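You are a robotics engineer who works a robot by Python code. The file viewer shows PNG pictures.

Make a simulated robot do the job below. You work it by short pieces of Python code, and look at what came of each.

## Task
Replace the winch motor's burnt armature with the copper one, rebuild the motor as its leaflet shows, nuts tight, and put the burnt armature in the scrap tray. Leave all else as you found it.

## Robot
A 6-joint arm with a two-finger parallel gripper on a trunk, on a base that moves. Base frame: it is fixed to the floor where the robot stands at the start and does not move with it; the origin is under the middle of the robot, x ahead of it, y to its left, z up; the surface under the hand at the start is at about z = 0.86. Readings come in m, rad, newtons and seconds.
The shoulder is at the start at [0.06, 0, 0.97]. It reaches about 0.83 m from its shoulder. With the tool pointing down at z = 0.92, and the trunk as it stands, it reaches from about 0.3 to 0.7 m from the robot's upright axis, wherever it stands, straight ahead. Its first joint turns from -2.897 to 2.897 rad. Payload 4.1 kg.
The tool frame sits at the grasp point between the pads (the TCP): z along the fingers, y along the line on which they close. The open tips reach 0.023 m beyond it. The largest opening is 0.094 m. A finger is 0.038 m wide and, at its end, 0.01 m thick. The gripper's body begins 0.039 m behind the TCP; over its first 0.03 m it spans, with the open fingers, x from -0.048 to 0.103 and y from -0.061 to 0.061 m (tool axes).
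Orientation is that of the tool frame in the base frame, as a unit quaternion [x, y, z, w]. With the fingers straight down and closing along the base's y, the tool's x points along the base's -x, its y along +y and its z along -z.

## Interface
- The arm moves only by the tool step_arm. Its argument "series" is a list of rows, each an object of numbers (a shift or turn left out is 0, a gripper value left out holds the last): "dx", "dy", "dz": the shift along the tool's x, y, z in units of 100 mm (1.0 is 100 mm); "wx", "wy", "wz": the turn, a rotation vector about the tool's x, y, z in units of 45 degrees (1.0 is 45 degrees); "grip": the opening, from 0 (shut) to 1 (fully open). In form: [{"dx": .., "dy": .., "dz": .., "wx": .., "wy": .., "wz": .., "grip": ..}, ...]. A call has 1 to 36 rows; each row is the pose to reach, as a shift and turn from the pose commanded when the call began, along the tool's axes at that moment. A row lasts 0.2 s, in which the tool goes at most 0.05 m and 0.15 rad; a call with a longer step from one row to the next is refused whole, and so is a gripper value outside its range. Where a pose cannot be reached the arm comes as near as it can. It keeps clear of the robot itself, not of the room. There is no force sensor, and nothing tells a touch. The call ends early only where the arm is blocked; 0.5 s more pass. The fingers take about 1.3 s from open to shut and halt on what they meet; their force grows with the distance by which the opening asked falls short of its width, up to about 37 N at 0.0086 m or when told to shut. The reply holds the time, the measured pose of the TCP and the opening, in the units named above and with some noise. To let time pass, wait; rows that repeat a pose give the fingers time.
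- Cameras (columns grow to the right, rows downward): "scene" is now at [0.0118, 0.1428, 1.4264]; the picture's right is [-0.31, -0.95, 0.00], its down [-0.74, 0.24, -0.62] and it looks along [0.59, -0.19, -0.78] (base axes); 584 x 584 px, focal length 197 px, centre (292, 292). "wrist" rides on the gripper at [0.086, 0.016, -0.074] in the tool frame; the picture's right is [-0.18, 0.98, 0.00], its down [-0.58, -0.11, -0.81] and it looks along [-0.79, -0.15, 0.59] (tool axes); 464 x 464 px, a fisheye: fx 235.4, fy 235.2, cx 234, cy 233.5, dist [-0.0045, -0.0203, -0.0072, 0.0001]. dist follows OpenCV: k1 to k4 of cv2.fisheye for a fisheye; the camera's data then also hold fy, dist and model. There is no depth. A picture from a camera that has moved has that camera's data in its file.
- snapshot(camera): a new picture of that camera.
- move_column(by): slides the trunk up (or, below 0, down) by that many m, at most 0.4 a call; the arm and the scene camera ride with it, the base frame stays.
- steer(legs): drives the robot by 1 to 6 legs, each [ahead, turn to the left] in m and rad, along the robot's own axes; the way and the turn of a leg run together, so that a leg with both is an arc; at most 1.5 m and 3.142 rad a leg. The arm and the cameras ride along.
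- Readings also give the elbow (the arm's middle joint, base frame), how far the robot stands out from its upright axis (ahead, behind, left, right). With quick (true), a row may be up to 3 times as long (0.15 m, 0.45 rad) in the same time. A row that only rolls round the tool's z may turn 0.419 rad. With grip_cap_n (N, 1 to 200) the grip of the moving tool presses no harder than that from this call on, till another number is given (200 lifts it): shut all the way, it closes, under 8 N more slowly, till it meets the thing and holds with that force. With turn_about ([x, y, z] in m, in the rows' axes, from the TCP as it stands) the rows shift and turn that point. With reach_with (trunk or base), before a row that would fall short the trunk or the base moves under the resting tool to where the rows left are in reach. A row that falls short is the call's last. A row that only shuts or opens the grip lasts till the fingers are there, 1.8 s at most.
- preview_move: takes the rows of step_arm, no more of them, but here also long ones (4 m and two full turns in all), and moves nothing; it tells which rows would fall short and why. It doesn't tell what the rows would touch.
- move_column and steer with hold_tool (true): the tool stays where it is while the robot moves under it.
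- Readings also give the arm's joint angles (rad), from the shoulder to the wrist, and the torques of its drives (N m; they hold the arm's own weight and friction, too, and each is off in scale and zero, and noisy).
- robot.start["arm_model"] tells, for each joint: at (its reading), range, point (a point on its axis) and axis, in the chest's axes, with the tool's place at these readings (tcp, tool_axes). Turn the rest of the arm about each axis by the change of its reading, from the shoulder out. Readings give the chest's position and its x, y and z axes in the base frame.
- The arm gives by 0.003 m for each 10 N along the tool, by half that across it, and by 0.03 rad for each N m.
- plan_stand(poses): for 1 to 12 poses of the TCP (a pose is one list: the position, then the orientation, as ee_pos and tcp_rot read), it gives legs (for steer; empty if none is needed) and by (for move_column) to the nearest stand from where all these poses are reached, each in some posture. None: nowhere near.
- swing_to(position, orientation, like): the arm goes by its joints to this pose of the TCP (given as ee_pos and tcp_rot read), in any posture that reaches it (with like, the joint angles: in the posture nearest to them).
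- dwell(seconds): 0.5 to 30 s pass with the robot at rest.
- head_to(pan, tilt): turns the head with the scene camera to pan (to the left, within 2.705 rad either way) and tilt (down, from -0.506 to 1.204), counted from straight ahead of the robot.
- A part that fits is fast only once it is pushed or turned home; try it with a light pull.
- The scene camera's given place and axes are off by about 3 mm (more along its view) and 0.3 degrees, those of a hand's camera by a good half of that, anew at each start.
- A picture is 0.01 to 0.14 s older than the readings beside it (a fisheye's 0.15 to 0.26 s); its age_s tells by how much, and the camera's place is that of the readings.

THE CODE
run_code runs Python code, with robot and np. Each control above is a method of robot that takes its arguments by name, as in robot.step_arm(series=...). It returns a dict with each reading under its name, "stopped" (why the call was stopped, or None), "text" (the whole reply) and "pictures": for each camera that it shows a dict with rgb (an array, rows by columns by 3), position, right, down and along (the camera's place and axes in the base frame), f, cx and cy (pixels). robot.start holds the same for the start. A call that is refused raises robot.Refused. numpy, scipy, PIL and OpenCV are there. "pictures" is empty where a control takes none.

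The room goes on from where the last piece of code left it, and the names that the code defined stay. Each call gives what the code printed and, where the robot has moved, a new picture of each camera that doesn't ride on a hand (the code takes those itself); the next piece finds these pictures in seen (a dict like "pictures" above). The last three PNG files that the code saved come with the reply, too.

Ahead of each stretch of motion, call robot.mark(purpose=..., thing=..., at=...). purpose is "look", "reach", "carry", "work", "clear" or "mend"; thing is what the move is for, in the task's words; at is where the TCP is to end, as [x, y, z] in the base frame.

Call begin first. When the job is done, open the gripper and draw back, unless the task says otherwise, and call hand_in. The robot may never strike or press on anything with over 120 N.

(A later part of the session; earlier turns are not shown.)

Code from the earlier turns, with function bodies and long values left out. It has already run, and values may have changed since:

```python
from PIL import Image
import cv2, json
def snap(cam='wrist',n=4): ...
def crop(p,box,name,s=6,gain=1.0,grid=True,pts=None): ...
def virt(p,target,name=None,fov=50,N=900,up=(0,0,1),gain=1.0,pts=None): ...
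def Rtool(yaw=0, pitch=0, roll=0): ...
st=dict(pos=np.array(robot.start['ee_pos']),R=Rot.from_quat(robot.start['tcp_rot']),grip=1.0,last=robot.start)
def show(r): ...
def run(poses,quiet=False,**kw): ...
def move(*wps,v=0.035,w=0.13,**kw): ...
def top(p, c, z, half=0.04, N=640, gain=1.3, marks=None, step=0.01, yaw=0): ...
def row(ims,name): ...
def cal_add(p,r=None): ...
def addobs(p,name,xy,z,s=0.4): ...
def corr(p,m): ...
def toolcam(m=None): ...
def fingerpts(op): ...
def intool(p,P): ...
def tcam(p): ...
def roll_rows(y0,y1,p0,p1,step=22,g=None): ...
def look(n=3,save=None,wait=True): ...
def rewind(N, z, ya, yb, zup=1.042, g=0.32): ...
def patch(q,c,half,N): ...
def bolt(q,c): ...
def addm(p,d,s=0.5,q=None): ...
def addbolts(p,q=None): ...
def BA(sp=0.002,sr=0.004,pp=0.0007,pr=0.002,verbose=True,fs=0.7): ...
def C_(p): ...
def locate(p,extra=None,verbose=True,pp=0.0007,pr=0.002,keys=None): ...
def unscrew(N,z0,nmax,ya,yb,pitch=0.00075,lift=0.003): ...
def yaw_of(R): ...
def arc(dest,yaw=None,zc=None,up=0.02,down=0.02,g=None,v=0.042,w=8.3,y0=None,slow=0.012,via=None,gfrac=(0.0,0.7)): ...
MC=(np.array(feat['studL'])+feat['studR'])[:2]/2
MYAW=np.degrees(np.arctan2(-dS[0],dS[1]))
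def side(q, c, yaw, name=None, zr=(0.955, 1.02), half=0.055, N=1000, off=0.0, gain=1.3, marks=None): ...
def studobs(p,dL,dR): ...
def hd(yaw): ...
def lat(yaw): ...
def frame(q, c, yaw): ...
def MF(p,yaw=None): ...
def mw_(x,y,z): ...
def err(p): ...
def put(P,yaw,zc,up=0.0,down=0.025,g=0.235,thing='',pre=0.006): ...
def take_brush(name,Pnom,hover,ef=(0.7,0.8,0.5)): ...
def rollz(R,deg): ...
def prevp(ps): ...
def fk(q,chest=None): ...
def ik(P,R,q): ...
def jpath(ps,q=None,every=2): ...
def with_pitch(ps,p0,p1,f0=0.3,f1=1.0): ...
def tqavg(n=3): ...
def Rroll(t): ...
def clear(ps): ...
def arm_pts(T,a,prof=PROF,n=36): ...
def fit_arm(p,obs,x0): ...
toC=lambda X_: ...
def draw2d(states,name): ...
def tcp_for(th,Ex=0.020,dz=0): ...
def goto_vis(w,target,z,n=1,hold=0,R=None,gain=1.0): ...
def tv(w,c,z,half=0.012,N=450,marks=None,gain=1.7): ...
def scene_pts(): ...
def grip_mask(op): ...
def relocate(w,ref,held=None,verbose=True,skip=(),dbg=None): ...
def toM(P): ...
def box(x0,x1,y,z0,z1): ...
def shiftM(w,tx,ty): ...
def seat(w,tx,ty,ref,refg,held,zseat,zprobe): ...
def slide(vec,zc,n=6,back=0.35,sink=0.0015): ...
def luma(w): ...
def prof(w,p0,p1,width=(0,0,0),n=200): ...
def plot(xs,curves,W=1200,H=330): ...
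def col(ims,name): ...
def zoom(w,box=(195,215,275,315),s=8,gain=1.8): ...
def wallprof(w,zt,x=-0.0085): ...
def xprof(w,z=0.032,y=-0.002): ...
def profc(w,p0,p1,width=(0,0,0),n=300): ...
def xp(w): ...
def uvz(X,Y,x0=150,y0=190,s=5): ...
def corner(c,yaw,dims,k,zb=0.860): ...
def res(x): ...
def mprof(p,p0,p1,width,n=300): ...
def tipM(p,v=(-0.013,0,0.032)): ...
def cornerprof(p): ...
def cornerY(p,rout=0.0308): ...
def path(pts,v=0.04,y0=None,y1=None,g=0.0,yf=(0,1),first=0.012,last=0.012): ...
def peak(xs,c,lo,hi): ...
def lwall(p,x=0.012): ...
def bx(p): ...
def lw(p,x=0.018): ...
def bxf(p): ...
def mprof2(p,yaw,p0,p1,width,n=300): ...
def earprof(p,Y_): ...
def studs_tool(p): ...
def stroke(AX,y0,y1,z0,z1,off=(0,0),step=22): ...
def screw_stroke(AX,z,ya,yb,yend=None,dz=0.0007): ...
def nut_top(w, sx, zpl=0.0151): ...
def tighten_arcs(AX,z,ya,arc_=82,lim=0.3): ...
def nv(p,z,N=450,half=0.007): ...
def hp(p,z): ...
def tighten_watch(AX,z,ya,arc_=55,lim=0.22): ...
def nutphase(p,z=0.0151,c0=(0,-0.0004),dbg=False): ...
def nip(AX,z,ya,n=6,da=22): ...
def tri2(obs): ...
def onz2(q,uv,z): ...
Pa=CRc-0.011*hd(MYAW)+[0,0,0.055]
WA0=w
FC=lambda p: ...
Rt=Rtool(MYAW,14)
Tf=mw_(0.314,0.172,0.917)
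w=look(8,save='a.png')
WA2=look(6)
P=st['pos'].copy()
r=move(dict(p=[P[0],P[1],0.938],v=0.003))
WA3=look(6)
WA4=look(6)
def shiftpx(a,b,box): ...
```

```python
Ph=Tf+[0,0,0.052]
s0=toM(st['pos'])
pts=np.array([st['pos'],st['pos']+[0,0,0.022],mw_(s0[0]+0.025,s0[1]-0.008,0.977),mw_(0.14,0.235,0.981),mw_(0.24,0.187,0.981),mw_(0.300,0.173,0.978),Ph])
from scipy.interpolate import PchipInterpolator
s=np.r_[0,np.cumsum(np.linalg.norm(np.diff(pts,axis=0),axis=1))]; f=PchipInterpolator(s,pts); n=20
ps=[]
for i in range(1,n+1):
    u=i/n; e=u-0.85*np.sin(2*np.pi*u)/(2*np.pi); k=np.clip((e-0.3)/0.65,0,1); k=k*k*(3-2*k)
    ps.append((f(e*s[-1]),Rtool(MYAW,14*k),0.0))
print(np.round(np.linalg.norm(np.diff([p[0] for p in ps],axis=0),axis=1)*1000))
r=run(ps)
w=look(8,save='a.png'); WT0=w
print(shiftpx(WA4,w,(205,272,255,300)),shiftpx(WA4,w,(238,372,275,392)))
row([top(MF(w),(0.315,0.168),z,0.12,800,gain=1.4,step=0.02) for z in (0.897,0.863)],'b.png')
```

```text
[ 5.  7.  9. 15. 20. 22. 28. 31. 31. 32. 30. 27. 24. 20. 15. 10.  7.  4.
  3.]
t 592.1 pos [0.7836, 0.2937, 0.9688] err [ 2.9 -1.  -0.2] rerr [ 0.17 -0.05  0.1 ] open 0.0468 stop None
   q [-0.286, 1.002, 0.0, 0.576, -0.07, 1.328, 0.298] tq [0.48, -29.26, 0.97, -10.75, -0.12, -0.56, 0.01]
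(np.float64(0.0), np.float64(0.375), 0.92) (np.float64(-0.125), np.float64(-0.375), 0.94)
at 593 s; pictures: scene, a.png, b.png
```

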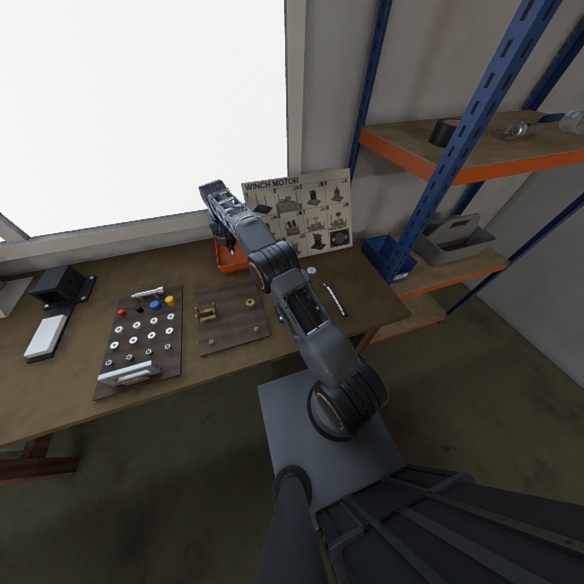

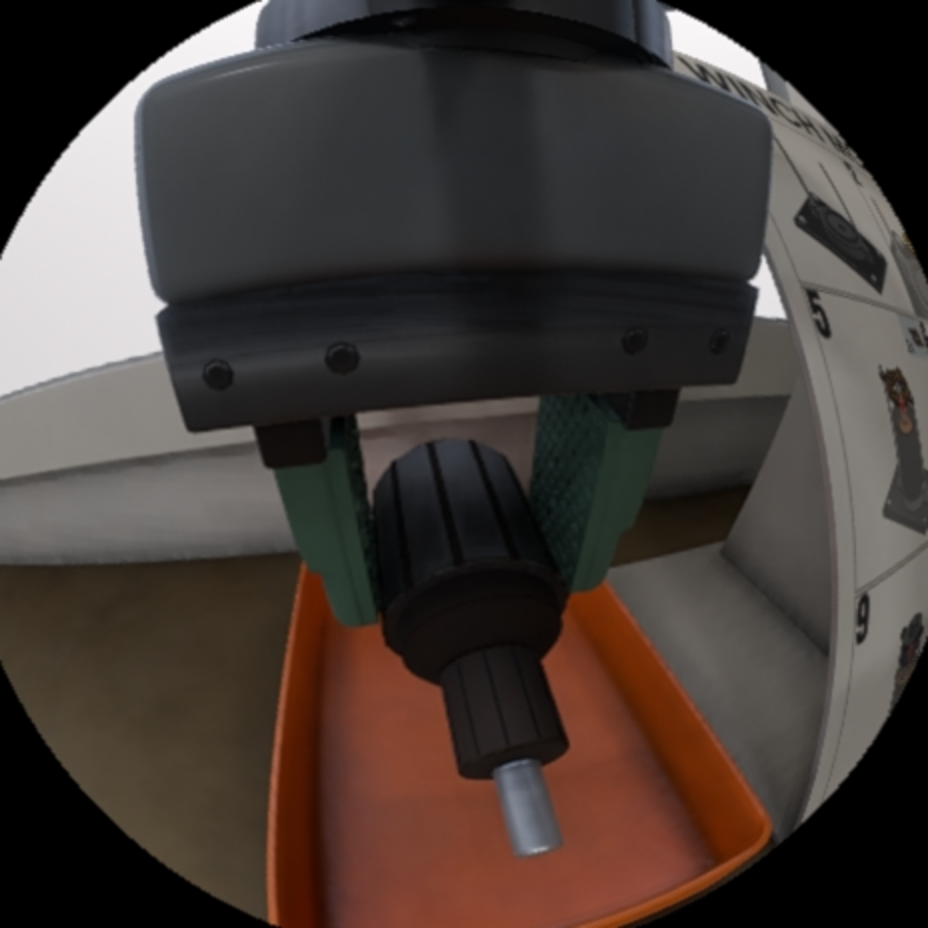

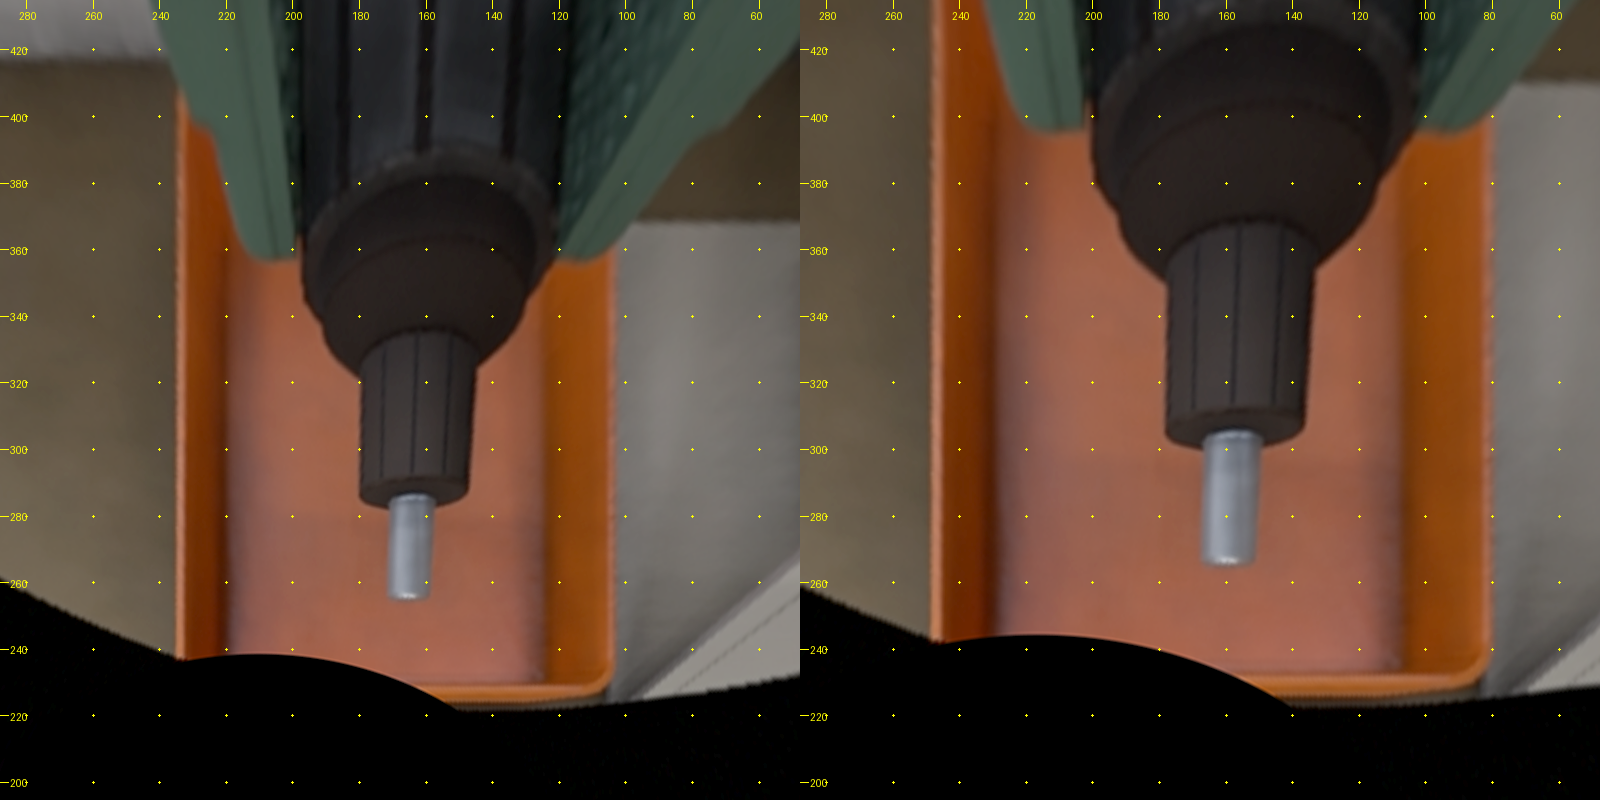

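```python
R8=Rtool(MYAW,8)
T1=mw_(0.3145,0.170,0.923); T2=mw_(0.3145,0.170,0.9135)
prevp([(mw_(0.3145,0.171,0.945),Rtool(MYAW,11.5)),(T1,R8),(T2,R8)])
r=move(dict(p=mw_(0.3145,0.171,0.945),R=Rtool(MYAW,11.5),n=3),dict(p=T1,R=R8,n=3,hold=1))
print('free',r['joint torques'])
r=move(dict(p=T2,v=0.002,hold=1))
w=look(6,save='a.png'); show(st['last'])
print(shiftpx(WT0,w,(205,272,255,300)),shiftpx(WT0,w,(238,372,275,392)))
```

```text
every row is in reach
t 594.3 pos [0.7822, 0.2914, 0.9225] err [ 0.7 -1.4 -0.5] rerr [ 0.07 -0.04 -0.08] open 0.0468 stop None
   q [-0.276, 1.129, 0.0, 0.468, -0.038, 1.407, 0.284] tq [-0.1, -30.16, 1.02, -10.24, -0.06, -0.23, 0.07]
free [-0.1, -30.16, 1.02, -10.24, -0.06, -0.23, 0.07]
t 595.5 pos [0.7837, 0.2917, 0.9157] err [ 2.2 -1.1  2.2] rerr [ 0.1  -0.27 -0.2 ] open 0.0468 stop None
   q [-0.276, 1.124, 0.0, 0.499, -0.038, 1.379, 0.284] tq [-0.08, -26.42, 0.94, -8.44, -0.06, 0.24, 0.05]
t 596.0 pos [0.7836, 0.2918, 0.9157] err [ 2.1 -1.   2.2] rerr [ 0.09 -0.28 -0.07] open 0.0468 stop None
   q [-0.276, 1.124, 0.0, 0.497, -0.04, 1.381, 0.284] tq [-0.16, -25.18, 1.04, -7.87, 0.04, 0.33, 0.03]
(np.float64(0.125), np.float64(0.125), 0.97) (np.float64(0.25), np.float64(0.125), 0.93)
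at 596 s; pictures: scene, a.png
```

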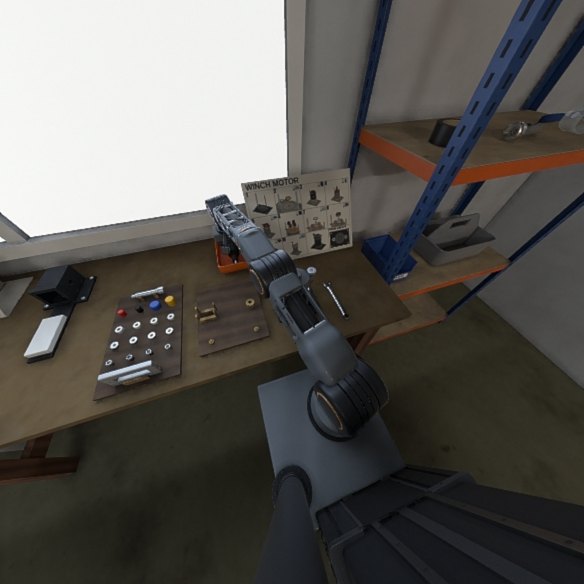

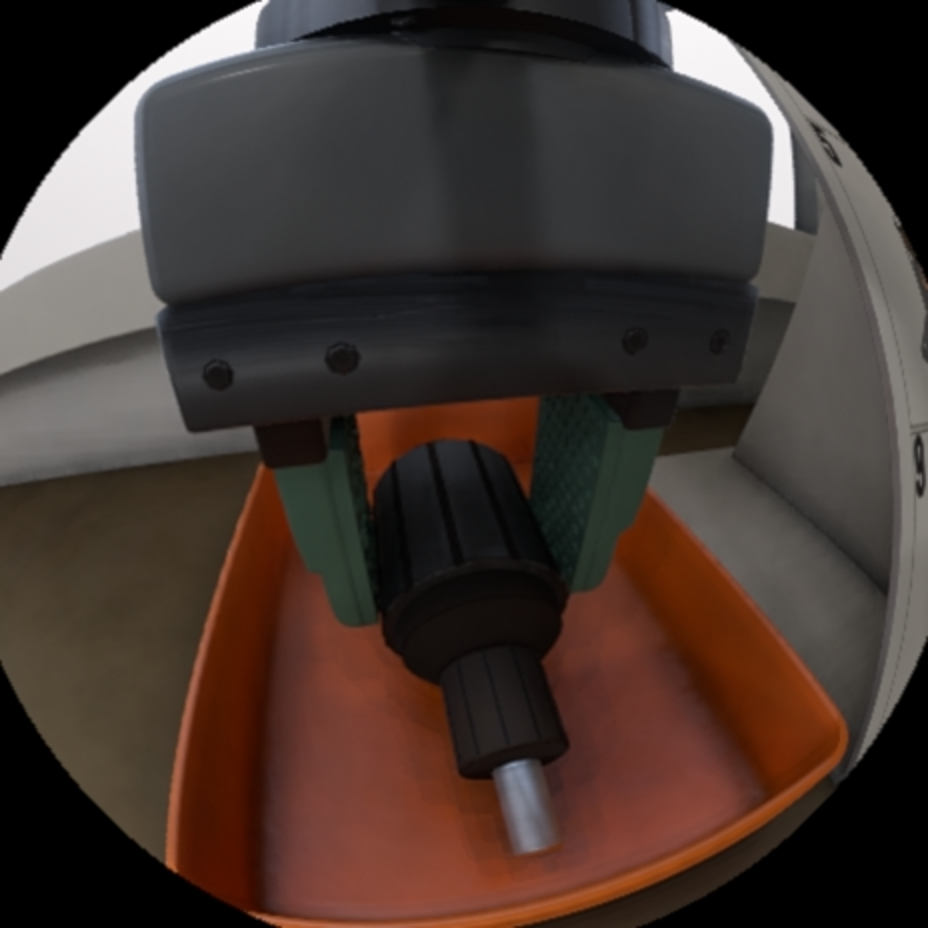

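```python
End=np.array([0.50,0.215,1.10])
robot.mark(purpose='clear',thing='burnt armature',at=End.tolist())
r=run([(st['pos'],st['R'],0.60)],quiet=True)
w1=look(4)
pts=np.array([st['pos'],mw_(0.312,0.170,0.945),mw_(0.295,0.170,0.985),mw_(0.23,0.166,1.04),mw_(0.12,0.152,1.085),End])
s=np.r_[0,np.cumsum(np.linalg.norm(np.diff(pts,axis=0),axis=1))]; f=PchipInterpolator(s,pts); n=15; ps=[]
for i in range(1,n+1):
    u=i/n; e=u-0.6*np.sin(2*np.pi*u)/(2*np.pi); x=e*s[-1]
    ps.append((f(x),Rtool(MYAW,np.interp(x,[0,0.03,0.075,0.25],[8,11.5,12,0])),float(np.interp(x,[0.06,0.25],[0.60,1.0]))))
prevp([(p,R) for p,R,g in ps])
r=run(ps)
w=look(8,save='a.png'); WEND=w
sc2=snap('scene',6)
virt(C_(w),(0.786,0.292,0.88),'t1.png',fov=40,N=700,gain=1.3); virt(C_(w),(MC[0],MC[1],0.96),'t2.png',fov=55,N=700,gain=1.3)
row([Image.open('t1.png'),Image.open('t2.png')],'b.png')
crop(sc2,(90,170,410,400),'c.png',s=4,gain=1.3,grid=False)
```

```text
every row is in reach
t 601.4 pos [0.4994, 0.2133, 1.0989] err [-0.6 -1.7 -1.1] rerr [ 0.12 -0.11  0.01] open 0.0933 stop None
   q [-0.387, -0.005, 0.0, 1.7, 0.002, 1.443, 0.391] tq [0.24, -9.91, 0.97, -7.22, 0.15, 0.19, 0.03]
at 602 s; pictures: scene, t2.png, b.png, c.png
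```

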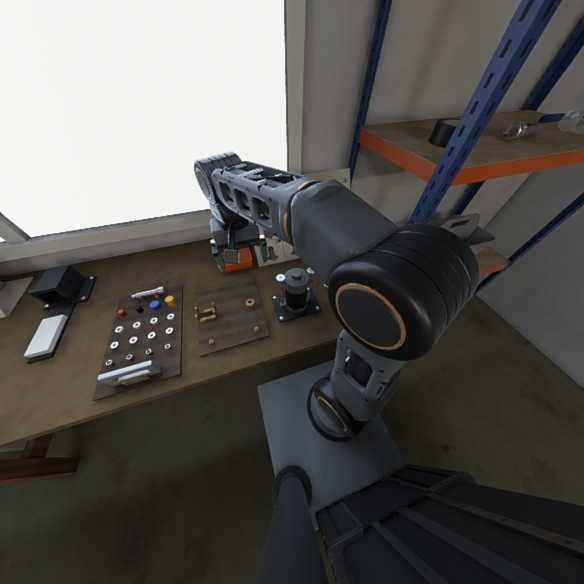

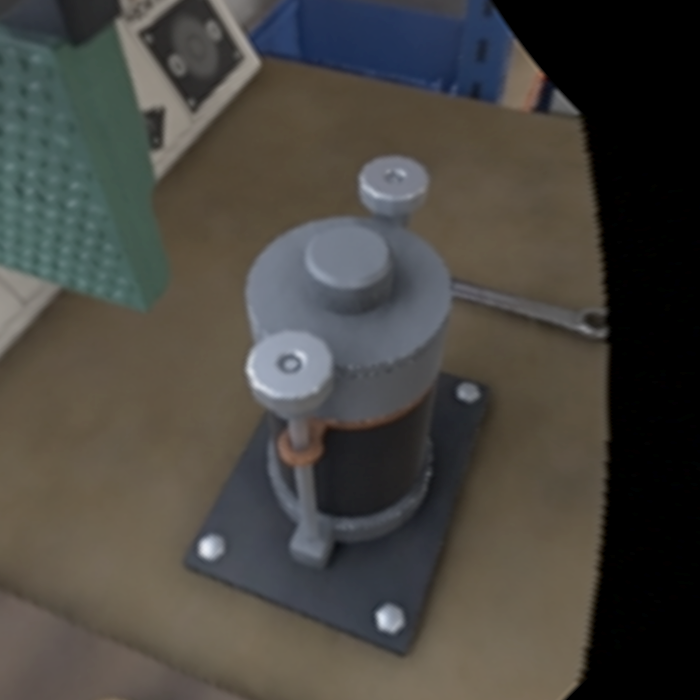

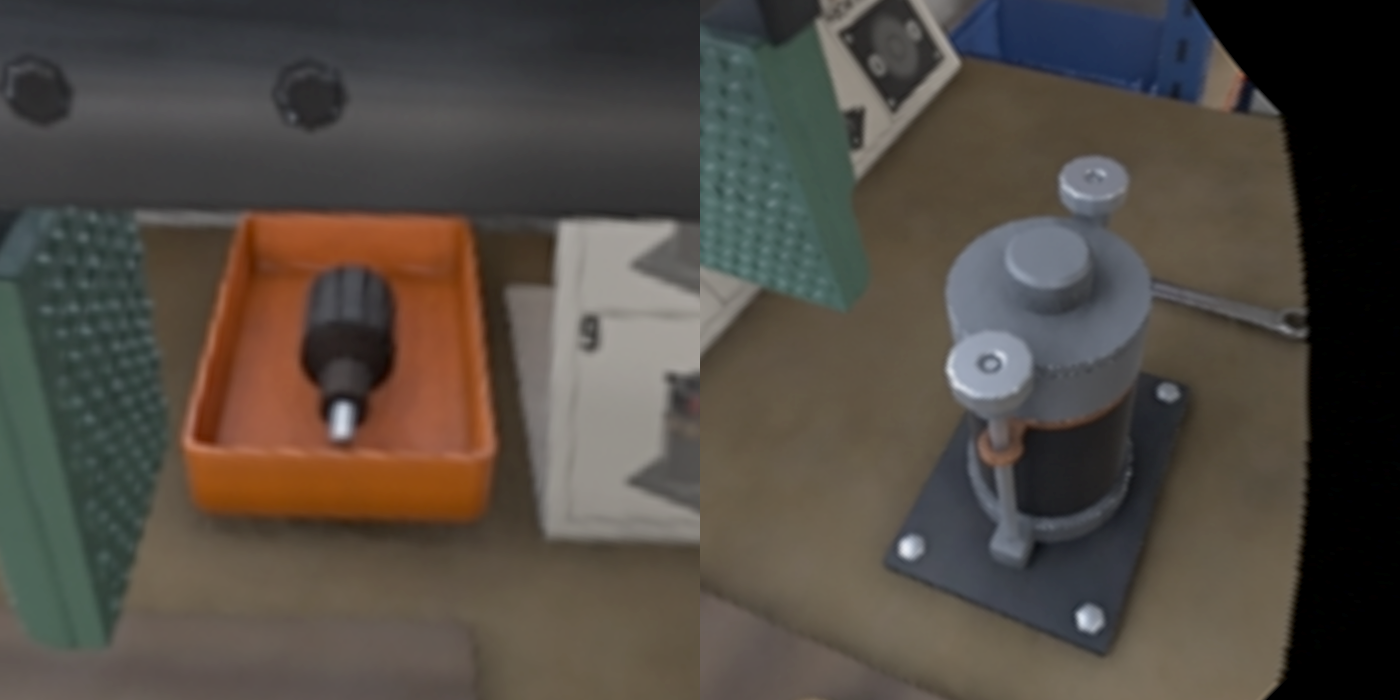

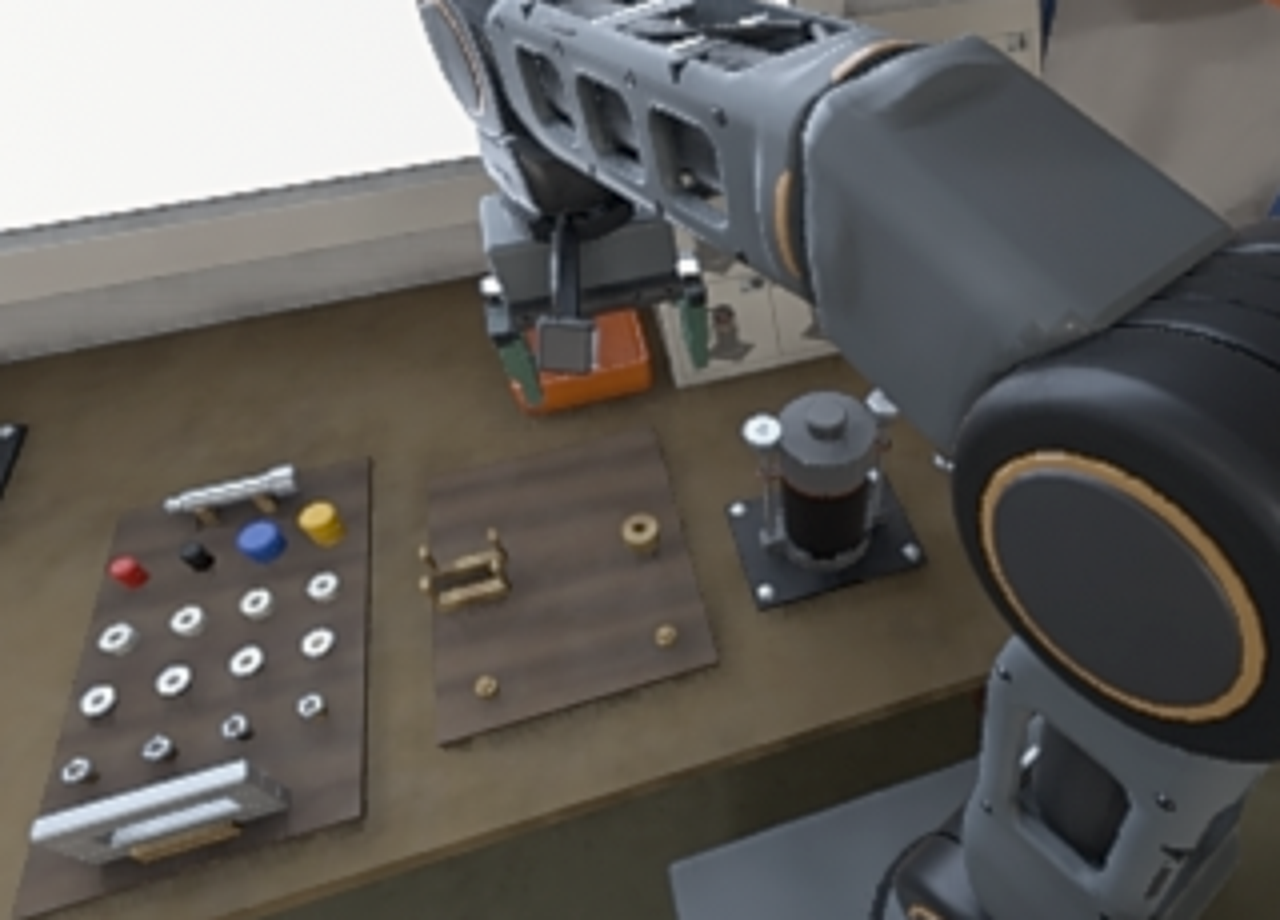

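```python
s0p=robot.start['pictures']['scene']
row([top(C_(dict(p)),(0.58,0.25),0.865,0.5,900,gain=1.4,step=0.1) for p in (s0p,sc2)],'a.png')
w=look(4,wait=False); virt(C_(w),(0.786,0.292,0.88),'b.png',fov=40,N=600,gain=1.3)
```

```text
at 602 s; pictures: a.png, b.png
```

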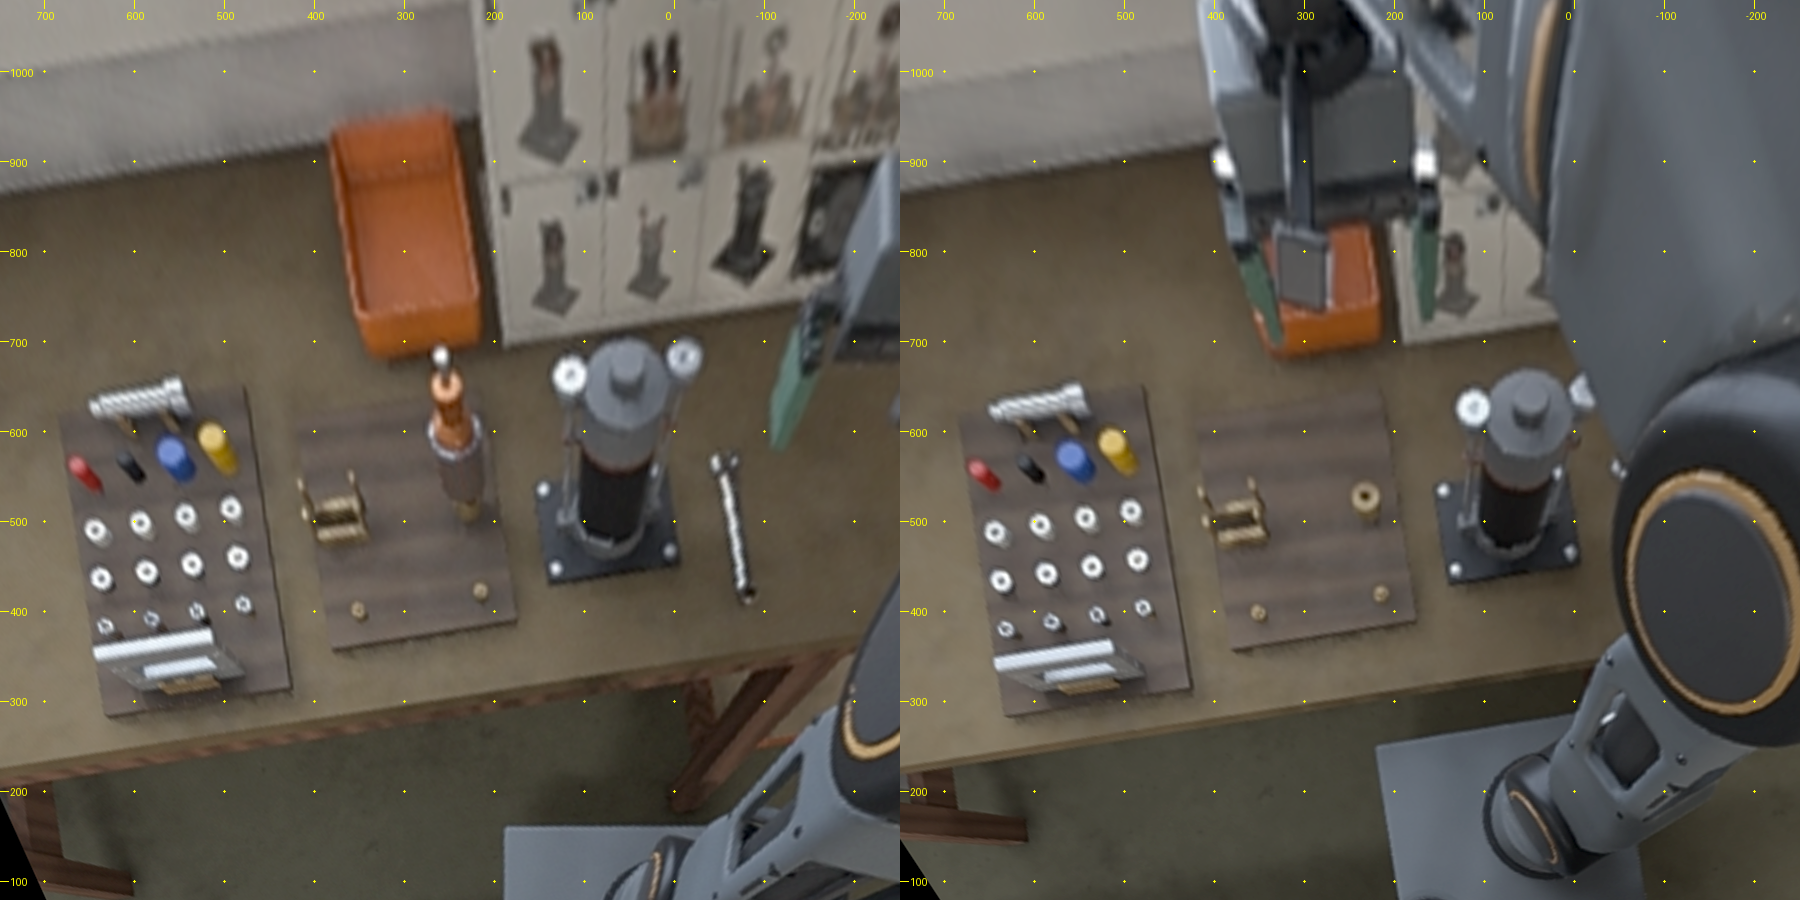

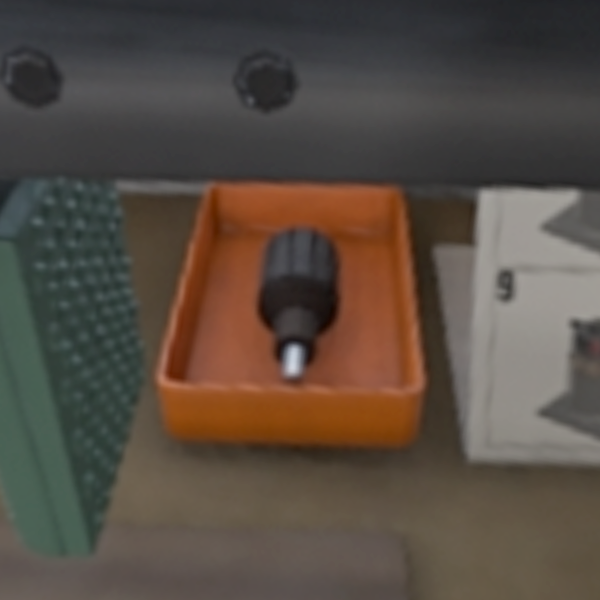

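Request:
hand_in()

```text
Handed in.
```

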